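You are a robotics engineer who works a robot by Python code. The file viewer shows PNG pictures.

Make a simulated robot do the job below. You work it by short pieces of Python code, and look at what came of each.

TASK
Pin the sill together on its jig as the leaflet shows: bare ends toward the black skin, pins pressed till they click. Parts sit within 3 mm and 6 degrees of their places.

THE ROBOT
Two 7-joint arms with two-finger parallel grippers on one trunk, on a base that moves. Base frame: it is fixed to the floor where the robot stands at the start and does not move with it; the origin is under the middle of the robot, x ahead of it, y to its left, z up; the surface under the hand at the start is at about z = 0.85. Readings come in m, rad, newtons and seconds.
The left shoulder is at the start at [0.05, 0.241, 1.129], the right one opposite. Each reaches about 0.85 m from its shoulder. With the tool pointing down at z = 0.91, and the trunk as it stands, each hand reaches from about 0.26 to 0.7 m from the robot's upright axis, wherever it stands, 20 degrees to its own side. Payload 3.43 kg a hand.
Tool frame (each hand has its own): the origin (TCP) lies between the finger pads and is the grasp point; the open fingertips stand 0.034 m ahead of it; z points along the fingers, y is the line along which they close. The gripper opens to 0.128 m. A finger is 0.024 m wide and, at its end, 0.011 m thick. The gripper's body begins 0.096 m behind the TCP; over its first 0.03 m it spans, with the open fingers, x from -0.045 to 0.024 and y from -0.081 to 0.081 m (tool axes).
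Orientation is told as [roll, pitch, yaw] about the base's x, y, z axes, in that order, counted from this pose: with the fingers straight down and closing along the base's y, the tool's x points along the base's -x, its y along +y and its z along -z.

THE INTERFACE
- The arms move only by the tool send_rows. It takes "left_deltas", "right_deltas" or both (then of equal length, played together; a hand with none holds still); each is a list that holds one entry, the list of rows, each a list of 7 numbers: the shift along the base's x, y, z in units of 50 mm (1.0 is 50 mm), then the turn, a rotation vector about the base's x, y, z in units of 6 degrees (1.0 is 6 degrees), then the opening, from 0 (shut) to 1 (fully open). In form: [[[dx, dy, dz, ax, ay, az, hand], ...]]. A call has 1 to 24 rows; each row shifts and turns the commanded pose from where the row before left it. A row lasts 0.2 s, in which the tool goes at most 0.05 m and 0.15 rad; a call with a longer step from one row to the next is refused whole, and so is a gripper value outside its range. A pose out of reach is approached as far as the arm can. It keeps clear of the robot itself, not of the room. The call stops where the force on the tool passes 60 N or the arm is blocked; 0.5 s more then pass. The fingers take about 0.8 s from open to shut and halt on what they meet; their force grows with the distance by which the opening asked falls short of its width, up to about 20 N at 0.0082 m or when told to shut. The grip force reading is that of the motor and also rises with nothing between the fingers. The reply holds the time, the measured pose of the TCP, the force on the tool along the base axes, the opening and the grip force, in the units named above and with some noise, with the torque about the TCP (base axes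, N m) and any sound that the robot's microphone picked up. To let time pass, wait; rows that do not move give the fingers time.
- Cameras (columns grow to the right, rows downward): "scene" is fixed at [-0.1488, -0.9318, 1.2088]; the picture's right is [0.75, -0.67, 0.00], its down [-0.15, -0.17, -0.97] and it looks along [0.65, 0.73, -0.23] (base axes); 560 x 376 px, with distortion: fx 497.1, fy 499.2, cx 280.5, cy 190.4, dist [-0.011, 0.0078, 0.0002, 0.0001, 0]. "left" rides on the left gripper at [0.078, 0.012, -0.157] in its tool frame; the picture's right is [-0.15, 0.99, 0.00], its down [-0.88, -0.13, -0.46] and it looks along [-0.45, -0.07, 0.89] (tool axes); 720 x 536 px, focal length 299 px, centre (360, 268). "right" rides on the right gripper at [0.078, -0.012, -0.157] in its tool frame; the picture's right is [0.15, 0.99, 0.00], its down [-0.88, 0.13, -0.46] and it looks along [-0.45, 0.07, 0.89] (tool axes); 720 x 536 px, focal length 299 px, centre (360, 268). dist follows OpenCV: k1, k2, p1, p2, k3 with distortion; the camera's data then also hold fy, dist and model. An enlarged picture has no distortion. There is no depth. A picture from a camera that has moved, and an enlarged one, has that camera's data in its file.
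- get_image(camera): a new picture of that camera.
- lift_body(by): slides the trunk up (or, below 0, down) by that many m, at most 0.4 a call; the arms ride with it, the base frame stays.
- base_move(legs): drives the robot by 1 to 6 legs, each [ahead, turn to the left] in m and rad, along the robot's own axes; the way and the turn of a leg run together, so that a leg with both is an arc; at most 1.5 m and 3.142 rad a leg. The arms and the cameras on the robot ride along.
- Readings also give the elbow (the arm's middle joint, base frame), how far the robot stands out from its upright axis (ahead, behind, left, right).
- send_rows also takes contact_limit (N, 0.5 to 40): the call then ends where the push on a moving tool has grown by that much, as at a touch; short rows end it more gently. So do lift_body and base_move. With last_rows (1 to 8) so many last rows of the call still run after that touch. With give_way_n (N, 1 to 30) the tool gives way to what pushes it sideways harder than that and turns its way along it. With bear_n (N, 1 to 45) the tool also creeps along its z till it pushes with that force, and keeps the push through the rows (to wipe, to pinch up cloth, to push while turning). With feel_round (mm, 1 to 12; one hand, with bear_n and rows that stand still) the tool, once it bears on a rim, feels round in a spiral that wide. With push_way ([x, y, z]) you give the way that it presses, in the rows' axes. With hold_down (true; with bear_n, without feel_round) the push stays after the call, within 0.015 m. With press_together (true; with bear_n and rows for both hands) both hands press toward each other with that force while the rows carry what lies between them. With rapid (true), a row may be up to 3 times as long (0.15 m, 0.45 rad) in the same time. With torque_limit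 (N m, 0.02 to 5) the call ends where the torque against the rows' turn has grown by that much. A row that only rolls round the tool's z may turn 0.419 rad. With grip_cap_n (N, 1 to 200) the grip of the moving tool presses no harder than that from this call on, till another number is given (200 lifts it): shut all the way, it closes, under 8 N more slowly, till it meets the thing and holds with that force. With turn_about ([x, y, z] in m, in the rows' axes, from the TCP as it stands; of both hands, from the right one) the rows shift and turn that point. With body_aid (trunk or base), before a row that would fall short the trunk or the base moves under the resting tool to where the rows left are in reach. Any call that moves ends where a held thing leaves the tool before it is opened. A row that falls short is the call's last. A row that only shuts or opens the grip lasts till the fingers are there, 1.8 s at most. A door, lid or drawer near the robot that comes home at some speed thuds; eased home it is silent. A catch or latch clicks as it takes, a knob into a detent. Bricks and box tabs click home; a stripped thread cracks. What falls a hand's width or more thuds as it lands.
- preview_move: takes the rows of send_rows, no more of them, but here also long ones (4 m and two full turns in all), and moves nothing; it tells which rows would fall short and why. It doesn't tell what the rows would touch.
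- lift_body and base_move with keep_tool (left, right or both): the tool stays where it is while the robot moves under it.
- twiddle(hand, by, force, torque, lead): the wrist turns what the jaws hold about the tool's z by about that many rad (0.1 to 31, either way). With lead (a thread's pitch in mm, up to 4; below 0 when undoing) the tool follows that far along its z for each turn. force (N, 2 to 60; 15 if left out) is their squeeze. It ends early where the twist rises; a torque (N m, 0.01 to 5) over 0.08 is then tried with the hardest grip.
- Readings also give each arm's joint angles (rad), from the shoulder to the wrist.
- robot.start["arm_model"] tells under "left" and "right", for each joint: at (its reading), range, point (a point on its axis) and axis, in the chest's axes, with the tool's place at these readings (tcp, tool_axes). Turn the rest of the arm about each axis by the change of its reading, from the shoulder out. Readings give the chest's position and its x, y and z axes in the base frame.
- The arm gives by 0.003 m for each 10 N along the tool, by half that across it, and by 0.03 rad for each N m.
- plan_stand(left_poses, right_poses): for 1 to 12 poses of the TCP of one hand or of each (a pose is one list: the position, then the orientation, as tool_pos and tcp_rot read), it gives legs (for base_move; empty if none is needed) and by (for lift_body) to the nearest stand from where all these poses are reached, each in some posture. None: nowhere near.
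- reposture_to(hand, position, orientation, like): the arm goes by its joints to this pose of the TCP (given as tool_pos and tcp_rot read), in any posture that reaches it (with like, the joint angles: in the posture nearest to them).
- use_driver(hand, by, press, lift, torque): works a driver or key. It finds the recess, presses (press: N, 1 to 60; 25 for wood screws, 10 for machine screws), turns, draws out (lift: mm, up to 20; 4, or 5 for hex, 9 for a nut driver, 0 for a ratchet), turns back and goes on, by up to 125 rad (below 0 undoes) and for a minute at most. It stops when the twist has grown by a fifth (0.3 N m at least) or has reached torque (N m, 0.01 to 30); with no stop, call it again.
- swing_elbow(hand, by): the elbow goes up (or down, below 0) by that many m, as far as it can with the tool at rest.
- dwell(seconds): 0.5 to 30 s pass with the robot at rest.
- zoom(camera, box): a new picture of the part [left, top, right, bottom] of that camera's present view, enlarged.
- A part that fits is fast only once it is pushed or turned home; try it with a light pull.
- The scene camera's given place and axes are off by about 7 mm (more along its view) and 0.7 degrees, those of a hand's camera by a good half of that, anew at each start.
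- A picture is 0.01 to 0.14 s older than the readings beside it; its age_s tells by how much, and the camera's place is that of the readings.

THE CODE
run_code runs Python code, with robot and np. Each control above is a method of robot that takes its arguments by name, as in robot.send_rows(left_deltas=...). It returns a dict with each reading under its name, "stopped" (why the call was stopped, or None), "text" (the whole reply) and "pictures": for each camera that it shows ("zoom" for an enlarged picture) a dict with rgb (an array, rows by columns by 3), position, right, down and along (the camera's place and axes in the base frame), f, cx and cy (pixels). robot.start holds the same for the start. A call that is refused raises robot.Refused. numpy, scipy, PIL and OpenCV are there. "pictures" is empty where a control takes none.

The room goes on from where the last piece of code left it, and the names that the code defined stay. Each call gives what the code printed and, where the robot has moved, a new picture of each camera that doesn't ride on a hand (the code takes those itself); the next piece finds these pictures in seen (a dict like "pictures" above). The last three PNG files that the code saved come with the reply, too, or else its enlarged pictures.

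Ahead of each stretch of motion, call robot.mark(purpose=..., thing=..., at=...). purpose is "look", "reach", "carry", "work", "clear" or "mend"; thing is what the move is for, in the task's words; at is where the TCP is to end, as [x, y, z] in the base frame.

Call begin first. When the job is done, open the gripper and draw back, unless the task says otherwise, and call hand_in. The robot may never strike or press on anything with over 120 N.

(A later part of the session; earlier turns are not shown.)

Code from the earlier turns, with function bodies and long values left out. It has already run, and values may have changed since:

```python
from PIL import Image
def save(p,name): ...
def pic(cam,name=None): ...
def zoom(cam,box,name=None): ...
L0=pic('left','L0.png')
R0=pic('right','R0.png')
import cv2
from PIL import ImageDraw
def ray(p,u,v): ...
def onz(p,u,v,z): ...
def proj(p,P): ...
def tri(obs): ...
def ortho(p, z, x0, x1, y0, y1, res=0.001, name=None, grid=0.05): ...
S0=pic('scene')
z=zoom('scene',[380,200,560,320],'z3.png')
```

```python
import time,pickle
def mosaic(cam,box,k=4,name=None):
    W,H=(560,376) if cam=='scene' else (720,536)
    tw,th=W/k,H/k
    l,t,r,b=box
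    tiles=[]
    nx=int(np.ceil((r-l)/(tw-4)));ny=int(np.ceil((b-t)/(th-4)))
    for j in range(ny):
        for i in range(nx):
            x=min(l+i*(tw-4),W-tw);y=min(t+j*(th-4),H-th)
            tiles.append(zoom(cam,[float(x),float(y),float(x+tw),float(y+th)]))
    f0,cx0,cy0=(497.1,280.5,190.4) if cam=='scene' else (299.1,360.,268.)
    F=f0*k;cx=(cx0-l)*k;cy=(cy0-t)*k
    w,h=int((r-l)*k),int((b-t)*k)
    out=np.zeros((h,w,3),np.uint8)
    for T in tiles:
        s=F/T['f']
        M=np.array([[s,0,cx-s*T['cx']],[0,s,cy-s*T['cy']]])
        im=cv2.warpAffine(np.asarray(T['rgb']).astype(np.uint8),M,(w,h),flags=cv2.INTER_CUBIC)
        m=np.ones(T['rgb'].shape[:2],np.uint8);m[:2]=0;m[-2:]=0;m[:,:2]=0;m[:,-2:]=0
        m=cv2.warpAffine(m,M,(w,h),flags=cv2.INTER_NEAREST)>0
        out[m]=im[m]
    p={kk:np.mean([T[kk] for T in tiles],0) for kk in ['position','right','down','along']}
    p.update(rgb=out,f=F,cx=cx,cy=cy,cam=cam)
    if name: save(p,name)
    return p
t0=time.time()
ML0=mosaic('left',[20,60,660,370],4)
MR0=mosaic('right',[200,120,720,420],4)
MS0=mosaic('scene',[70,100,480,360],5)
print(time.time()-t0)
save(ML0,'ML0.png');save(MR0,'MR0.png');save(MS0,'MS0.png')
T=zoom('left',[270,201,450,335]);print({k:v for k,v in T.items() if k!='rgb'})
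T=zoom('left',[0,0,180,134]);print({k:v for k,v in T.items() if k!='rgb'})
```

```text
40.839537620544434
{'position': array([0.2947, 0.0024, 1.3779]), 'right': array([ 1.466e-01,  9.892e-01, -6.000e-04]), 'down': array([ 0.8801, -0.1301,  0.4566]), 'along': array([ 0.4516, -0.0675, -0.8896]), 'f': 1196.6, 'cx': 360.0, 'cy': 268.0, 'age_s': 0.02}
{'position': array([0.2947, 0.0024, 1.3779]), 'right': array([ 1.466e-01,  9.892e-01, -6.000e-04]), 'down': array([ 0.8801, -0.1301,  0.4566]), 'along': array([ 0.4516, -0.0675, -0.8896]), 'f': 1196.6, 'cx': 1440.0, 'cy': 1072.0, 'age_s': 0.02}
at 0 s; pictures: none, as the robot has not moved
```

View /workdir/runs/start0/ML0.png

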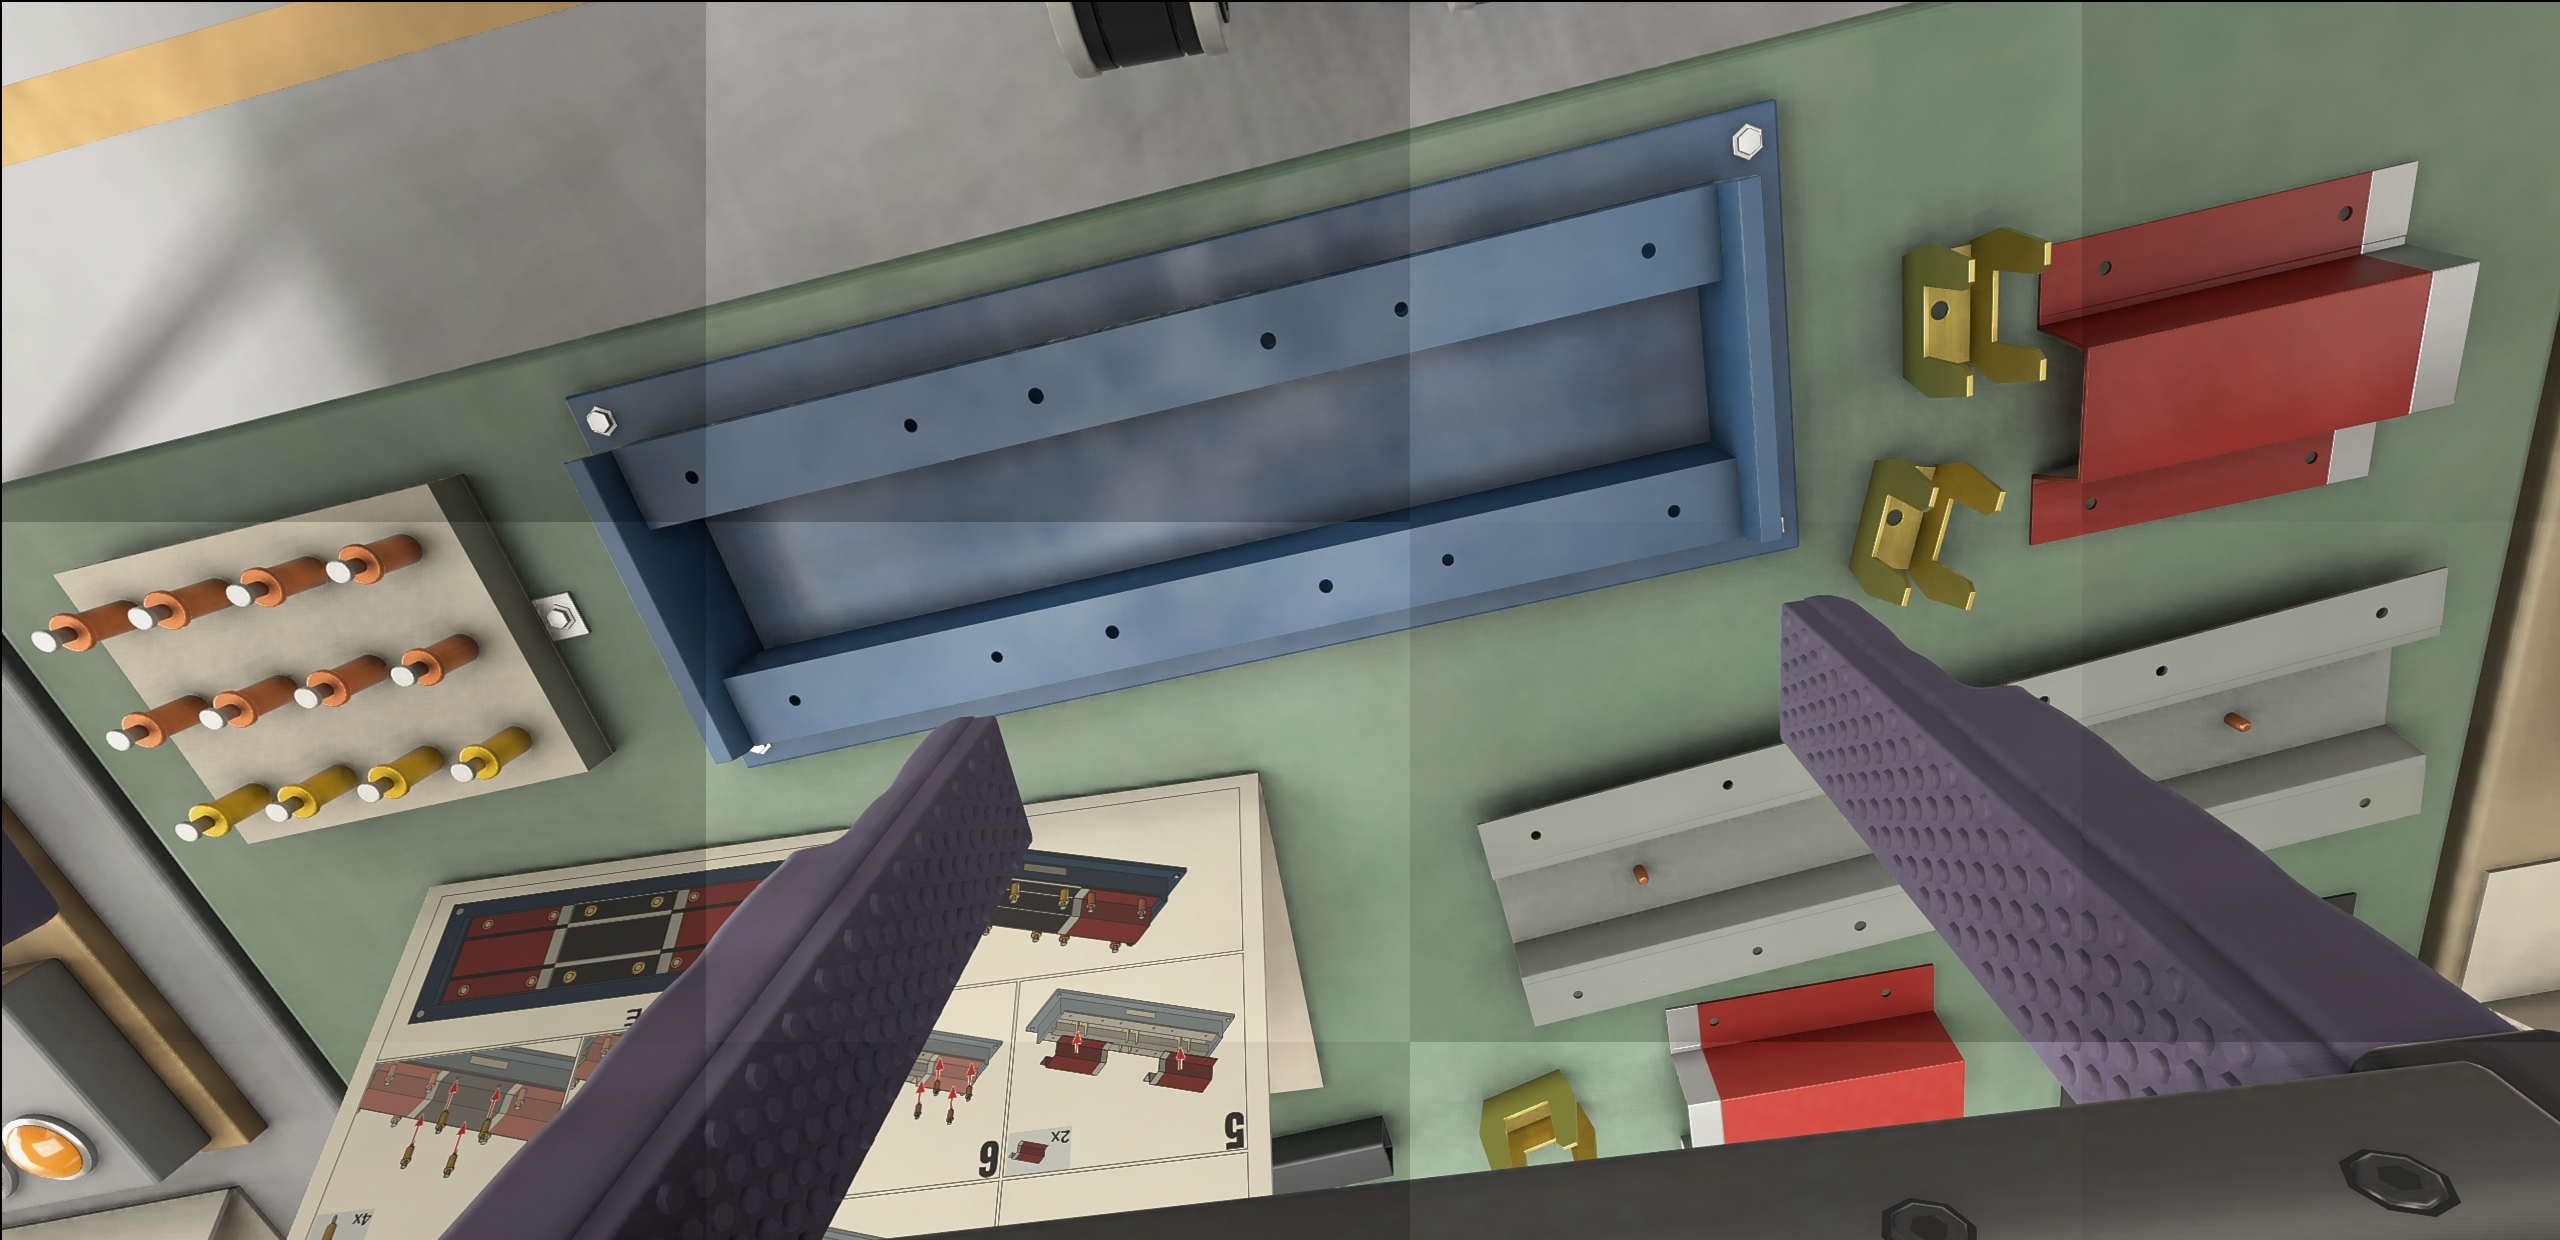

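View /workdir/runs/start0/MS0.png

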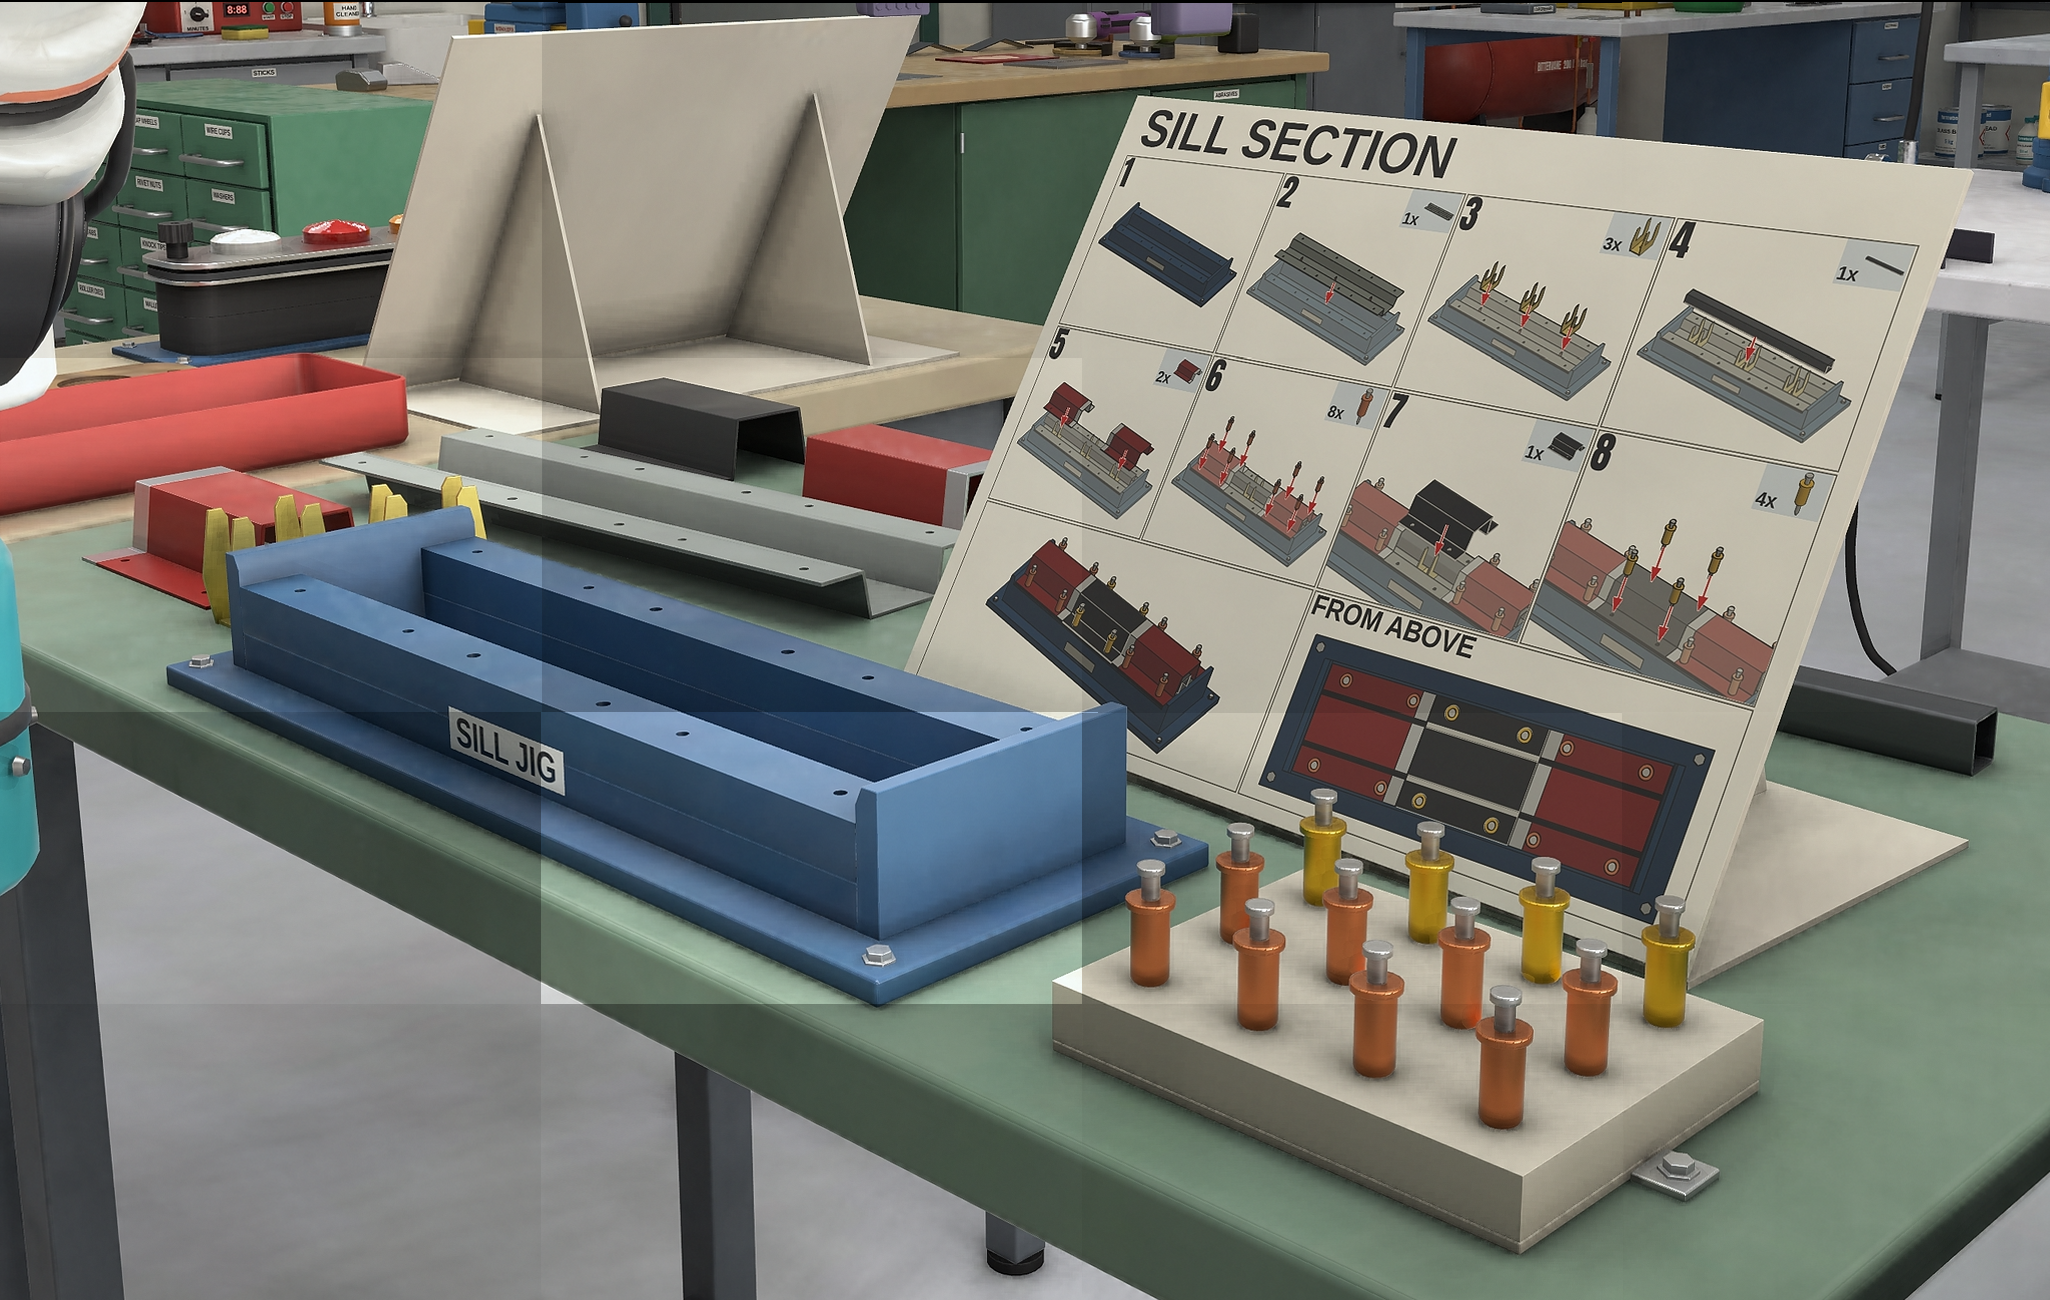

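View /workdir/runs/start0/MR0.png

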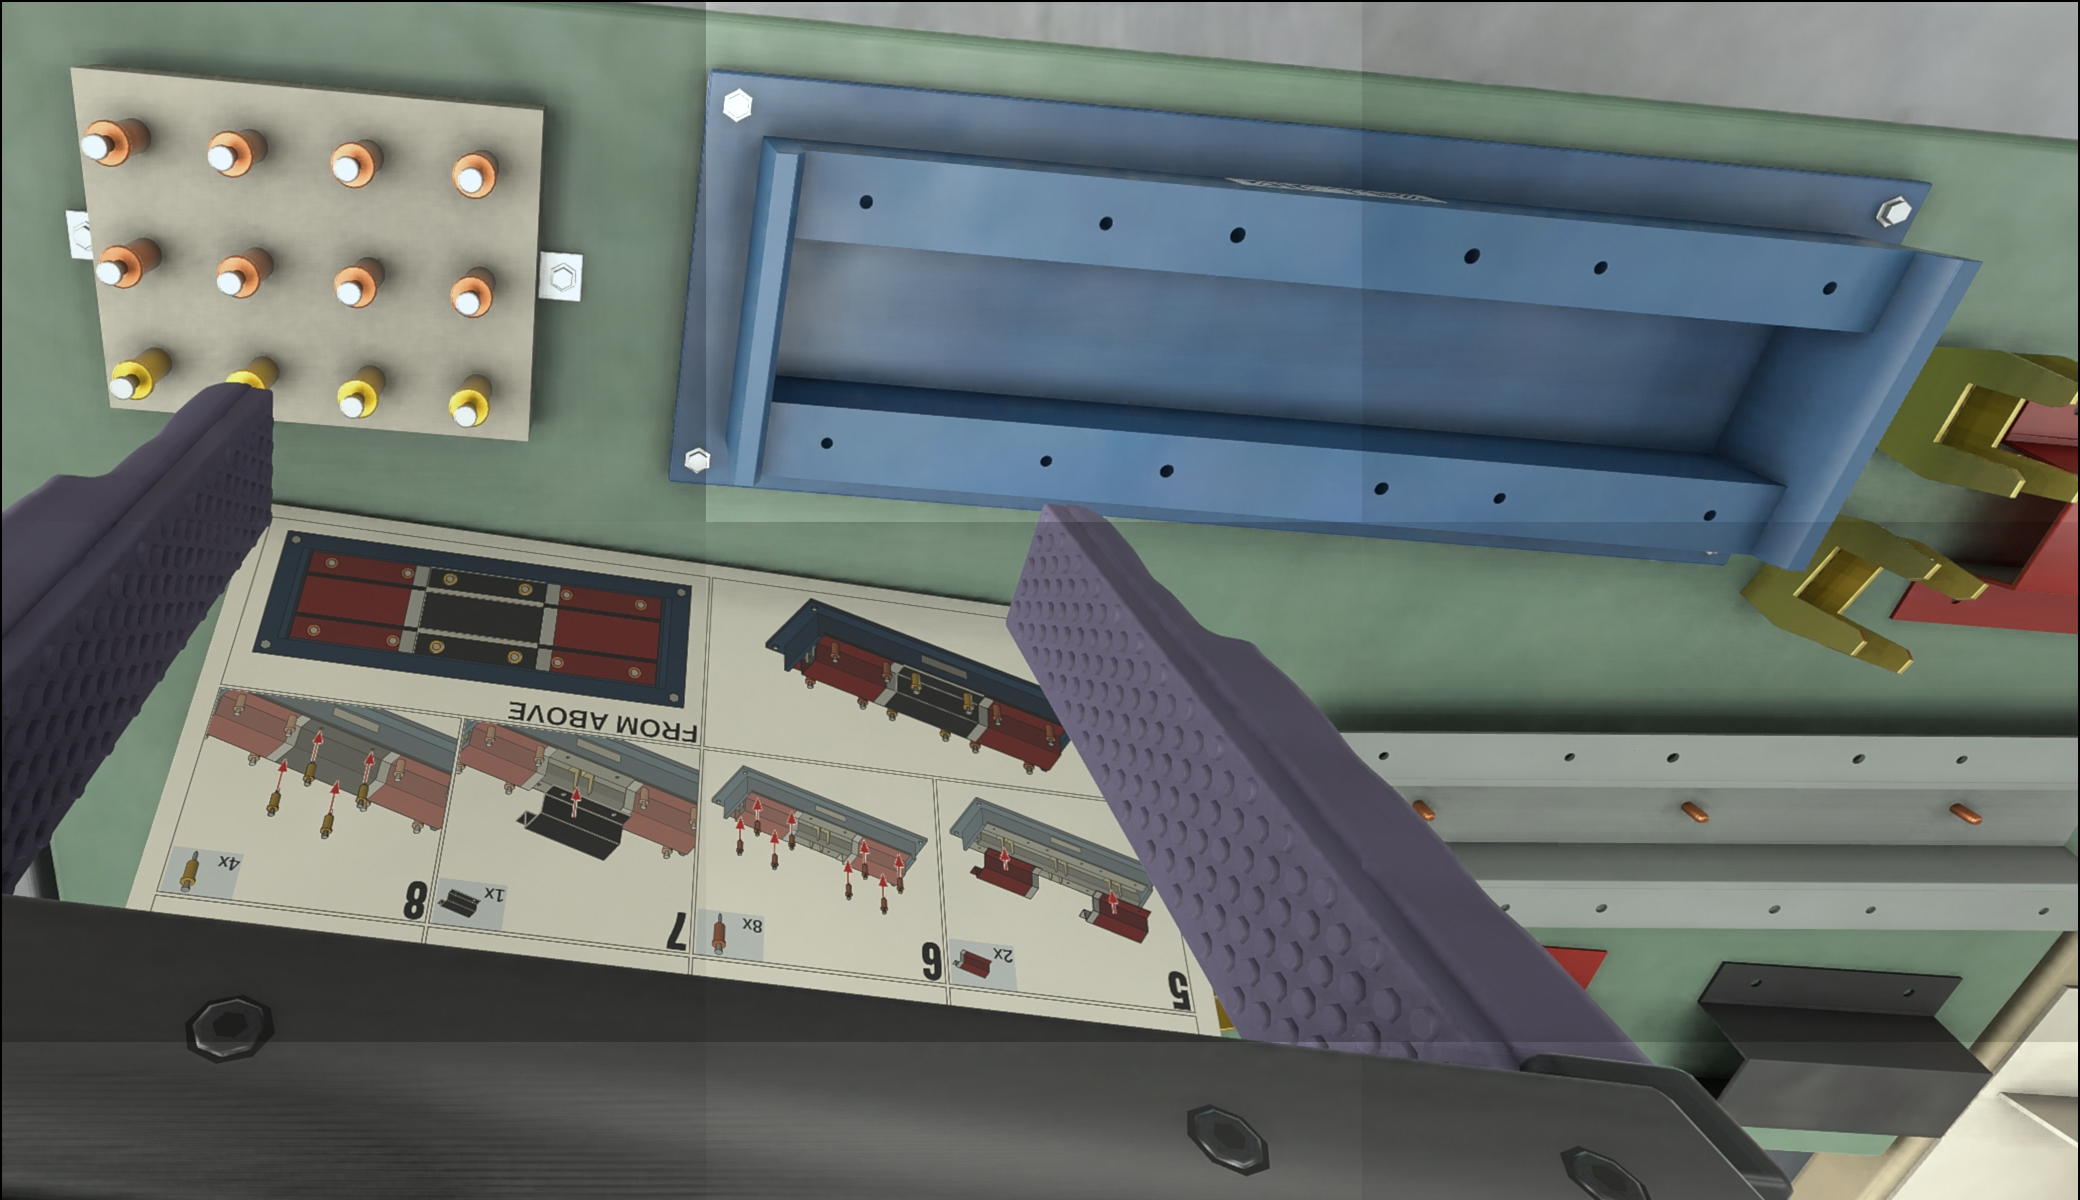

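```python
from scipy.optimize import least_squares
from scipy.spatial.transform import Rotation as Rot
def cent(p,u,v,r=12,dark=True):
    im=np.asarray(p['rgb']).astype(float).mean(2) if dark else np.asarray(p['rgb']).astype(float).min(2)
    u0,v0=int(round(u)),int(round(v))
    w=im[v0-r:v0+r+1,u0-r:u0+r+1]
    bg=np.median(np.r_[w[0],w[-1],w[:,0],w[:,-1]]);c=im[v0-1:v0+2,u0-1:u0+2].mean()
    m=((w-bg)/(c-bg)>0.5).astype(np.uint8)
    n,lab=cv2.connectedComponents(m);m=lab==lab[r,r]
    ys,xs=np.nonzero(m)
    q=(xs.mean()+u0-r,ys.mean()+v0-r)
    return q if np.hypot(q[0]-u,q[1]-v)<3 else (u,v)
OBS=[] # (name, view key, u, v)
VIEWS={'L0':ML0,'R0':MR0,'S0':MS0}
def add(prefix,view,pts,ref=True,**kw):
    for i,q in enumerate(pts):
        if q is None: continue
        if ref:q=cent(VIEWS[view],*q,**kw)
        OBS.append((prefix+str(i),view,q[0],q[1]))
add('jn','L0',[(692,477),(910,425),(1036,395),(1268,341),(1401,309),(1648,250)])
add('jn','R0',[(866,202),(1106,223),(1238,235),(1472,256),(1601,268),(1830,288)])
add('jn','S0',[(841,792),(682,734),(603,704),(473,655),(408,631),(300,591)])
add('jf','L0',[(795,700),(997,657),(1112,632),(1326,586),(1448,560),(1674,511)])
add('jf','R0',[(827,443),(1046,461),(1167,471),(1381,488),(1499,498),(1710,515)])
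add('jf','S0',[(1026,729),(868,678),(787,652),(656,609),(588,588),(477,552)])
add('pa','L0',[(44,641),(140,618),(238,595),(338,572)],False);add('pa','R0',[(95,146),(222,157),(346,168),(470,179)],False);add('pa','S0',[(1506,993),(1378,946),(1260,904),(1151,865)],False)
add('pb','L0',[(118,740),(211,718),(306,697),(402,675)],False);add('pb','R0',[(109,272),(230,283),(349,293),(467,303)],False);add('pb','S0',[(1591,945),(1465,903),(1349,864),(1241,829)],False)
add('pc','L0',[(187,831),(278,812),(369,792),(462,772)],False);add('pc','R0',[(123,387),None,(352,405),(465,414)],False);add('pc','S0',[(1671,901),(1546,862),(1431,827),(1324,794)],False)
add('cn','L0',[(1536,835),(1728,785),None,None,(2162,670),(2382,612)]);add('cn','R0',[(1384,756),(1569,757),(1673,758),(1859,759),(1962,760)]);add('cn','S0',[(805,569),(682,540),(619,524),(512,499),None,(361,462)])
add('cf','L0',[(1578,994),(1757,951),(1860,926),None,None,(2365,803)]);add('cf','R0',[None,None,(1601,908),(1774,909),(1871,910),(2044,911)]);add('cf','S0',[(930,532),None,(746,492),(640,469),(584,457),(489,436)])
def corr(p,d):
    # d: 3 shifts (camera axes right,down,along), 3 rotations (camera axes)
    R=np.stack([p['right'],p['down'],p['along']],1)
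    U,_,Vt=np.linalg.svd(R);R=U@Vt
    q=dict(p);q['position']=np.array(p['position'])+R@d[:3]
    R2=R@Rot.from_rotvec(d[3:6]).as_matrix()
    q['right'],q['down'],q['along']=R2.T
    return q
CAMS=['left','right','scene']
def bundle():
    names=sorted({o[0] for o in OBS});names=[n for n in names if sum(o[0]==n for o in OBS)>1]
    ob=[o for o in OBS if o[0] in names]
    X0=np.array([tri([(VIEWS[o[1]],o[2],o[3]) for o in ob if o[0]==n])[0] for n in names])
    idx={n:i for i,n in enumerate(names)}
    sig=np.array([.0025]*3+[.004]*3+[.0025]*3+[.004]*3+[.004,.004,.007]+[.007]*3)
    def res(x):
        D=x[:18].reshape(3,6);X=x[18:].reshape(-1,3)
        r=[x[:18]/sig]
        for k,p in VIEWS.items():
            oo=[o for o in ob if o[1]==k]
            if not oo: continue
            q=corr(p,D[CAMS.index(p['cam'])])
            r.append(((proj(q,X[[idx[o[0]] for o in oo]])-np.array([o[2:4] for o in oo]))/0.7).ravel())
        return np.concatenate(r)
    s=least_squares(res,np.r_[np.zeros(18),X0.ravel()],x_scale=0.001)
    print('rms',np.sqrt(np.mean(s.fun[18:]**2))*0.7,np.abs(s.fun[18:]).max()*.7)
    return dict(zip(CAMS,s.x[:18].reshape(3,6))),dict(zip(names,s.x[18:].reshape(-1,3)))
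CAL,PT=bundle()
np.set_printoptions(precision=4,suppress=True,linewidth=150)
print(CAL)
for n,X in PT.items():print(n,X)
```

```text
rms 0.23731819323178535 0.8819527710463717
{'left': array([-0.0007,  0.0008,  0.0012, -0.003 ,  0.003 ,  0.0012]), 'right': array([ 0.0006,  0.0003,  0.0001,  0.0039,  0.0002, -0.0056]), 'scene': array([-0.003 , -0.0013, -0.0063,  0.0067,  0.0061,  0.0015])}
cf0 [0.6577 0.0601 0.8797]
cf2 [0.6371 0.1989 0.8802]
cf3 [0.6238 0.2883 0.8803]
cf4 [0.6166 0.3378 0.8804]
cf5 [0.6033 0.427  0.8807]
cn0 [0.5643 0.0464 0.8795]
cn1 [0.5511 0.1357 0.8797]
cn2 [0.5437 0.1848 0.8801]
cn3 [0.5305 0.2743 0.8801]
cn4 [0.5232 0.3239 0.8802]
cn5 [0.5099 0.4129 0.8806]
jf0 [ 0.4418 -0.2606  0.9014]
jf1 [ 0.4358 -0.1706  0.9016]
jf2 [ 0.4324 -0.1206  0.9017]
jf3 [ 0.4262 -0.0306  0.902 ]
jf4 [0.4228 0.0194 0.9022]
jf5 [0.4166 0.1094 0.9024]
jn0 [ 0.3479 -0.2671  0.901 ]
jn1 [ 0.3418 -0.1771  0.9012]
jn2 [ 0.3384 -0.127   0.9014]
jn3 [ 0.3322 -0.0371  0.9018]
jn4 [0.3288 0.013  0.9019]
jn5 [0.3227 0.1029 0.9022]
pa0 [ 0.3696 -0.5433  0.9129]
pa1 [ 0.3666 -0.4991  0.9133]
pa2 [ 0.3636 -0.4553  0.9133]
pa3 [ 0.3606 -0.4112  0.9135]
pb0 [ 0.4135 -0.5402  0.9132]
pb1 [ 0.4105 -0.4962  0.9133]
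pb2 [ 0.4076 -0.4522  0.9133]
pb3 [ 0.4045 -0.4084  0.9132]
pc0 [ 0.4576 -0.5372  0.9132]
pc1 [ 0.4548 -0.4929  0.9133]
pc2 [ 0.4515 -0.4492  0.9133]
pc3 [ 0.4484 -0.4053  0.9133]
at 0 s; pictures: none, as the robot has not moved
```

```python
L=corr(ML0,CAL['left']);R=corr(MR0,CAL['right']);S=corr(MS0,CAL['scene'])
def T(name,**kw):
    V={'L':L,'R':R,'S':S}
    X,e=tri([(V[k],*v) for k,v in kw.items()]);print(name,X,'jig:',toJ(X),[tuple(a) for a in np.round(e,0).astype(int).tolist()]);return X
J=np.array([PT['jn%d'%i] for i in range(6)]+[PT['jf%d'%i] for i in range(6)])
JC=J.mean(0);a=(J[5]+J[11]-J[0]-J[6]);JY=np.arctan2(-a[0],a[1]);print(JC,np.degrees(JY))
def Rz(a):return np.array([[np.cos(a),-np.sin(a),0],[np.sin(a),np.cos(a),0],[0,0,1]])
def toJ(X):return Rz(-JY)@(np.array(X)-JC)
def frJ(X):return Rz(JY)@np.array(X)+JC
T('jig base corner n-',L=(567,398),R=(712,70),S=(877,984))
T('jig base corner n+',L=(1775,101),R=(1930,183),S=(167,666))
T('end top n-',L=(565,463),R=(763,137),S=(877,793))
T('end top f-',L=(717,764),R=(735,485),S=(1126,708))
T('end top n+',L=(1760,177),R=(1982,262),S=(226,551))
T('rail in n+',L=(1721,280),R=(1869,333))
T('rail in f+',L=(1736,458),R=(1786,487),S=(422,546))
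T('rail bot f+',L=(1710,442),R=(1716,453))
T('pinblock',L=(428,485),R=(544,107),S=(1053,982))
T('pinblock',L=(55,574),R=(71,67),S=(1522,1175))
T('pinblock',L=(248,843),R=(110,407),S=(1763,1020))
print('pinblock bottom',onz(S,1521,1252,0.85))
T('chan n- flange',L=(1478,825),S=(828,585))
T('chan n+ flange',L=(2447,567),S=(319,459))
T('chan n- inner',L=(1494,879),S=(863,571))
T('chan f+ inner',L=(2425,757),S=(442,437))
T('chan f+ outer',L=(2421,812),S=(485,430))
T('stud0 tip',L=(1642,879),R=(1429,815))
T('stud2 tip',L=(2244,726),R=(1976,819))
T('stud2 base',L=(2230,717),R=(1956,809))
T('red1 top n+',L=(2480,263),S=(135,482))
T('red1 top f+',L=(2454,403),S=(222,467))
T('red1 flange n+',L=(2418,161),S=(83,560))
T('red1 top f-',L=(2081,483),S=(352,510))
T('red2 top n+',L=(1964,1061),S=(808,437))
T('red2 top n bare',L=(1721,1101),S=(947,471))
T('red2 flange n+',L=(1933,964),R=(1607,951))
T('black top n-',R=(1746,1059),S=(738,418))
T('black top n+',R=(1992,1073),S=(603,386))
T('black top f+',R=(1940,1136),S=(666,378))
T('leaflet bot -',L=(430,886),R=(273,505),S=(1688,985))
T('fork1 tip a',L=(1972,271),S=(238,519))
T('fork1 tip b',L=(2048,254),S=(217,509))
T('fork1 tip c',L=(1970,386),S=(312,505))
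T('fork1 tip d',L=(2043,370),S=(286,496))
T('fork2 tip a',L=(1933,497),S=(393,495))
T('fork2 tip b',L=(2001,502),S=(379,485))
T('fork2 tip c',L=(1906,596),S=(470,487))
T('fork2 tip d',L=(1971,601),S=(452,477))
```

```text
[ 0.3823 -0.0789  0.9017] 3.90833985112732
jig base corner n- [ 0.3149 -0.3288  0.859 ] jig: [-0.0842 -0.2447 -0.0427] [(0, 0), (0, 1), (-1, 0)]
jig base corner n+ [0.2815 0.1595 0.8614] jig: [-0.0843  0.2447 -0.0404] [(-1, -1), (1, 1), (0, 1)]
end top n- [ 0.3329 -0.3078  0.9137] jig: [-0.0649 -0.2251  0.012 ] [(-10, -4), (6, 8), (0, 6)]
end top f- [ 0.4606 -0.296   0.9143] jig: [ 0.0634 -0.2219  0.0126] [(1, 0), (0, -1), (0, -1)]
end top n+ [0.3046 0.1379 0.9168] jig: [-0.0627  0.2215  0.0151] [(0, -1), (0, 1), (0, 0)]
rail in n+ [0.3362 0.1287 0.9019] jig: [-0.0318  0.2102  0.0002] [(0, 0), (0, 0)]
rail in f+ [0.4    0.1332 0.9031] jig: [0.0322 0.2104 0.0014] [(-1, 1), (1, 0), (-1, 0)]
rail bot f+ [0.3993 0.1332 0.8661] jig: [ 0.0315  0.2104 -0.0357] [(0, -1), (0, 1)]
pinblock [ 0.3373 -0.3906  0.874 ] jig: [-0.0661 -0.3079 -0.0278] [(-1, -2), (-1, 3), (-1, 0)]
pinblock [ 0.3495 -0.5662  0.8739] jig: [-0.0659 -0.484  -0.0278] [(-1, 0), (1, 0), (0, 1)]
pinblock [ 0.4813 -0.5577  0.8743] jig: [ 0.0661 -0.4845 -0.0275] [(0, 0), (1, -1), (2, -1)]
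pinblock bottom [ 0.3515 -0.5654  0.85  ]
chan n- flange [0.5578 0.0197 0.8769] jig: [ 0.1818  0.0864 -0.0248] [(-1, 3), (-2, 1)]
chan n+ flange [0.4932 0.4347 0.8813] jig: [ 0.1457  0.5048 -0.0204] [(0, 0), (0, 0)]
chan n- inner [0.5855 0.0249 0.8786] jig: [ 0.2098  0.0897 -0.0231] [(0, 0), (0, 0)]
chan f+ inner [0.5839 0.4504 0.8791] jig: [ 0.2372  0.5143 -0.0227] [(1, -1), (1, 0)]
chan f+ outer [0.6155 0.4565 0.8777] jig: [ 0.2692  0.5182 -0.0241] [(-2, 2), (-2, 0)]
stud0 tip [0.6039 0.0975 0.8653] jig: [ 0.2331  0.1609 -0.0364] [(0, 0), (0, 0)]
stud2 tip [0.5627 0.3748 0.8664] jig: [ 0.2109  0.4403 -0.0353] [(0, -1), (0, 0)]
stud2 base [0.5633 0.3752 0.8561] jig: [ 0.2115  0.4407 -0.0457] [(0, 1), (0, -1)]
red1 top n+ [0.3718 0.4083 0.8912] jig: [ 0.0228  0.4868 -0.0106] [(1, -2), (1, 0)]
red1 top f+ [0.4226 0.4113 0.8914] jig: [ 0.0737  0.4862 -0.0103] [(-1, 1), (-1, 0)]
red1 flange n+ [0.3379 0.4065 0.8528] jig: [-0.0112  0.4873 -0.049 ] [(0, 1), (0, 0)]
red1 top f- [0.4331 0.2733 0.8898] jig: [ 0.0747  0.3479 -0.012 ] [(-1, 1), (-1, 0)]
red2 top n+ [0.7194 0.2504 0.8915] jig: [ 0.3587  0.3055 -0.0103] [(0, 0), (0, 0)]
red2 top n bare [0.7273 0.1284 0.8905] jig: [ 0.3584  0.1832 -0.0112] [(0, -1), (1, 0)]
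red2 flange n+ [0.6841 0.2479 0.8547] jig: [ 0.3234  0.3054 -0.047 ] [(0, 0), (0, 0)]
black top n- [0.7149 0.3165 0.8935] jig: [ 0.3588  0.3718 -0.0083] [(0, 0), (0, 0)]
black top n+ [0.7024 0.4522 0.8956] jig: [ 0.3556  0.508  -0.0061] [(0, 0), (0, 0)]
black top f+ [0.7557 0.46   0.8931] jig: [ 0.4093  0.5122 -0.0087] [(-2, 0), (-1, 0)]
leaflet bot - [ 0.5256 -0.4996  0.8536] jig: [ 0.1144 -0.4295 -0.0482] [(9, 0), (-11, -2), (-6, -4)]
fork1 tip a [0.3451 0.2144 0.9109] jig: [-0.0171  0.2951  0.0091] [(1, -1), (1, 0)]
fork1 tip b [0.3444 0.2395 0.9115] jig: [-0.0161  0.3202  0.0097] [(-1, 2), (-1, 0)]
fork1 tip c [0.3847 0.2167 0.911 ] jig: [0.0226 0.2947 0.0092] [(0, 0), (0, 0)]
fork1 tip d [0.383  0.2425 0.9113] jig: [0.0226 0.3206 0.0095] [(0, 0), (0, 0)]
fork2 tip a [0.4236 0.2057 0.9118] jig: [0.0606 0.2811 0.0101] [(0, 0), (0, 0)]
fork2 tip b [0.4294 0.2319 0.9115] jig: [0.0682 0.3068 0.0098] [(0, 0), (0, 0)]
fork2 tip c [0.4624 0.1979 0.911 ] jig: [0.0988 0.2707 0.0093] [(-1, 2), (-1, 0)]
fork2 tip d [0.4674 0.2241 0.9111] jig: [0.1056 0.2964 0.0094] [(0, -1), (0, 0)]
at 0 s; pictures: none, as the robot has not moved
```

```python
def orthoF(p,C,yaw,z,hx,hy,res=0.00025,name=None,grid=0.01,lines=None):
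    # part frame: up=+x, left=+y
    xs=np.arange(hx,-hx,-res);ys=np.arange(hy,-hy,-res)
    X,Y=np.meshgrid(xs,ys,indexing='ij')
    P=np.stack([X,Y,np.zeros_like(X)],-1)@Rz(yaw).T+np.array([C[0],C[1],z])
    uv=proj(p,P).astype(np.float32)
    im=cv2.remap(np.asarray(p['rgb']).astype(np.uint8),uv[...,0],uv[...,1],cv2.INTER_CUBIC)
    I=Image.fromarray(im);D=ImageDraw.Draw(I)
    if grid:
        for x in np.arange(np.ceil(-hx/grid)*grid,hx,grid):
            r=(hx-x)/res;D.text((2,r-5),'%d'%round(x*1000),fill=(255,0,255))
            for y in np.arange(np.ceil(-hy/grid)*grid,hy,grid):
                c=(hy-y)/res;D.line([(c-1,r),(c+1,r)],fill=(255,0,255));D.line([(c,r-1),(c,r+1)],fill=(255,0,255))
        for y in np.arange(np.ceil(-hy/grid)*grid,hy,grid):
            c=(hy-y)/res;D.text((c-8,2),'%d'%round(y*1000),fill=(255,0,255))
    if lines:
        for ln in lines:
            D.line([((hy-b)/res,(hx-a)/res) for a,b in ln],fill=(0,255,255))
    if name:I.save(name)
    return np.array(I)
CC=(PT['cn0']+PT['cn5']+PT['cf0']+PT['cf5'])/4;a=PT['cn5']+PT['cf5']-PT['cn0']-PT['cf0'];CY=np.arctan2(-a[0],a[1]);print(CC,np.degrees(CY))
A=orthoF(L,CC,CY,CC[2],0.08,0.23,0.0004);B=orthoF(R,CC,CY,CC[2],0.08,0.23,0.0004)
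Image.fromarray(np.vstack([A,B])).save('o1.png')
A=orthoF(L,[0.398,0.338],np.radians(4),0.8535,0.07,0.09,0.0003);B=orthoF(L,[0.398,0.338],np.radians(4),0.891,0.07,0.09,0.0003)
Image.fromarray(np.hstack([A,B])).save('o2.png')
z=zoom('left',[485,105,545,150],'z1.png')
```

```text
[0.5838 0.2366 0.8801] 8.439258061825042
at 0 s; pictures: o1.png, o2.png, z1.png
```

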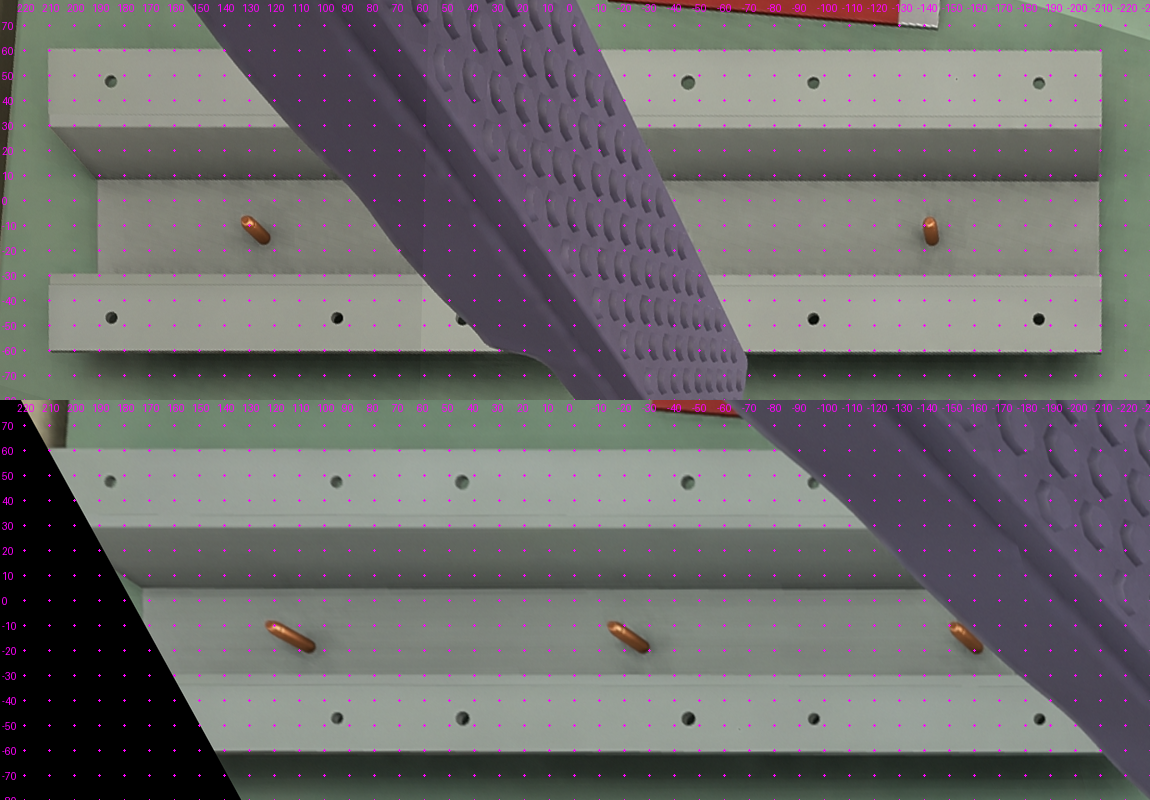

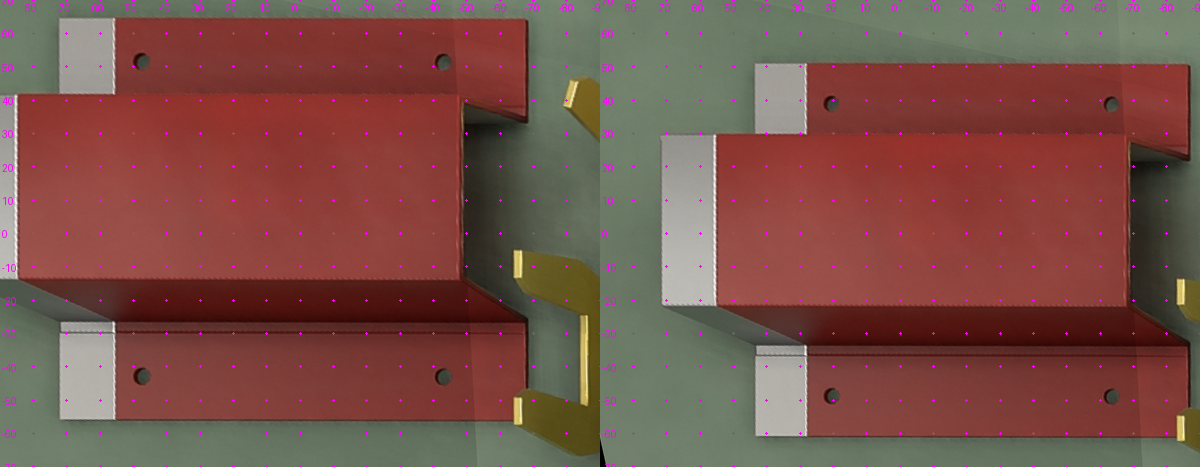

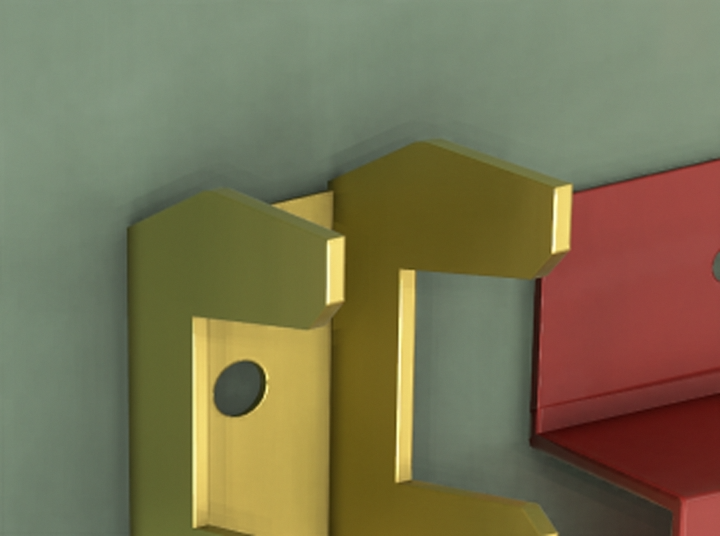

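```python
def onplane(p,u,v,P0,n):
    o,d=ray(p,u,v);n=np.array(n,float);return o+d*((np.array(P0)-o)@n)/(d@n)
ZT=0.852
print('leaflet bottom +',onz(L,1258,773,ZT+.003),' -',onz(L,430,886,ZT+.003),onz(R,273,505,ZT+.003))
print('stand base rear +',onz(L,1323,1087,ZT+.003),' -',onz(S,1968,842,ZT+.003))
b1=onz(L,1258,773,ZT+.003);b0=onz(R,273,505,ZT+.003);n=(b1-b0)/np.linalg.norm(b1-b0)
print('top +',onplane(S,1137,96,b1,n),'top -',onplane(S,1972,170,b0,n))
print('edge +',onplane(L,1272,1190,b1,n), onplane(R,1220,1032,b1,n))
print('tube - end: bottom near',onz(S,1973,776,ZT),'bottom far',onz(S,1995,762,ZT),'top near',onz(S,1977,719,ZT+.025),onz(S,1999,709,ZT+.025), onz(S,1782,723,ZT))
print('tube + end',onz(L,1384,1116,ZT),onz(L,1386,1148,ZT+.025),onz(L,1393,1173,ZT+.025),onz(L,1273,1137,ZT))
print('fork3',onz(L,1560,1069,ZT),onz(L,1484,1100,ZT))
print('bench edge',onz(L,1900,12,ZT),onz(L,10,490,ZT),'rear',onz(R,1800,1152,ZT),onz(S,2040,722,ZT))
a=np.array([0.3451,0.2144,0]);c=np.array([0.3847,0.2167,0]);u=(c-a)/np.linalg.norm(c-a);nn=np.array([-u[1],u[0],0]);m=(a+c)/2
def vplane(p,m,u,z0,z1,h,res=0.0001,g=0.005):
    ss=np.arange(-h,h,res);zs=np.arange(z1,z0,-res);Z,Sx=np.meshgrid(zs,ss,indexing='ij')
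    P=np.array([m[0],m[1],0])+Sx[...,None]*u+Z[...,None]*np.array([0,0,1.])
    uv=proj(p,P).astype(np.float32);I=Image.fromarray(cv2.remap(np.asarray(p['rgb']).astype(np.uint8),uv[...,0],uv[...,1],cv2.INTER_CUBIC));D=ImageDraw.Draw(I)
    for z in np.arange(np.ceil(z0/g)*g,z1,g):
        r=(z1-z)/res;D.text((2,r-5),'%d'%round(z*1000),fill=(255,0,255))
        for s in np.arange(np.ceil(-h/g)*g,h,g):
            c=(s+h)/res;D.line([(c-1,r),(c+1,r)],fill=(255,0,255));D.line([(c,r-1),(c,r+1)],fill=(255,0,255))
    for s in np.arange(np.ceil(-h/g)*g,h,g): D.text(((s+h)/res-6,2),'%d'%round(s*1000),fill=(255,0,255))
    return np.array(I)
a2=np.array([0.4236,0.2057,0]);c2=np.array([0.4624,0.1979,0]);u2=(c2-a2)/np.linalg.norm(c2-a2);n2=np.array([-u2[1],u2[0],0])
Image.fromarray(np.hstack([vplane(L,m-nn*0.001,u,0.845,0.92,0.035,0.00013),vplane(R,(a2+c2)/2-n2*0.001,u2,0.845,0.92,0.035,0.00013)])).save('o1.png')
z=zoom('scene',[0,0,280,376],'z1.png')
z=zoom('right',[380,0,720,160],'z2.png')
```

```text
leaflet bottom + [ 0.5244 -0.0803  0.855 ]  - [ 0.5244 -0.5028  0.855 ] [ 0.5255 -0.4944  0.855 ]
stand base rear + [ 0.7169 -0.08    0.855 ]  - [ 0.7112 -0.5033  0.855 ]
top + [ 0.6733 -0.0799  1.1175] top - [ 0.6897 -0.4939  1.1144]
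edge + [ 0.6218 -0.0801  1.0309] [ 0.617  -0.0801  1.0211]
tube - end: bottom near [ 0.7894 -0.4641  0.852 ] bottom far [ 0.8124 -0.4619  0.852 ] top near [ 0.7891 -0.4639  0.877 ] [ 0.8081 -0.4637  0.877 ] [ 0.7903 -0.3733  0.852 ]
tube + end [ 0.7448 -0.0498  0.852 ] [ 0.7458 -0.0494  0.877 ] [ 0.7642 -0.048   0.877 ] [ 0.7507 -0.1144  0.852 ]
fork3 [0.7263 0.0506 0.852 ] [0.7418 0.007  0.852 ]
bench edge [0.2602 0.2075 0.852 ] [ 0.3156 -0.5859  0.852 ] rear [0.8226 0.4557 0.852 ] [ 0.8765 -0.4496  0.852 ]
at 0 s; pictures: o1.png, z1.png, z2.png
```

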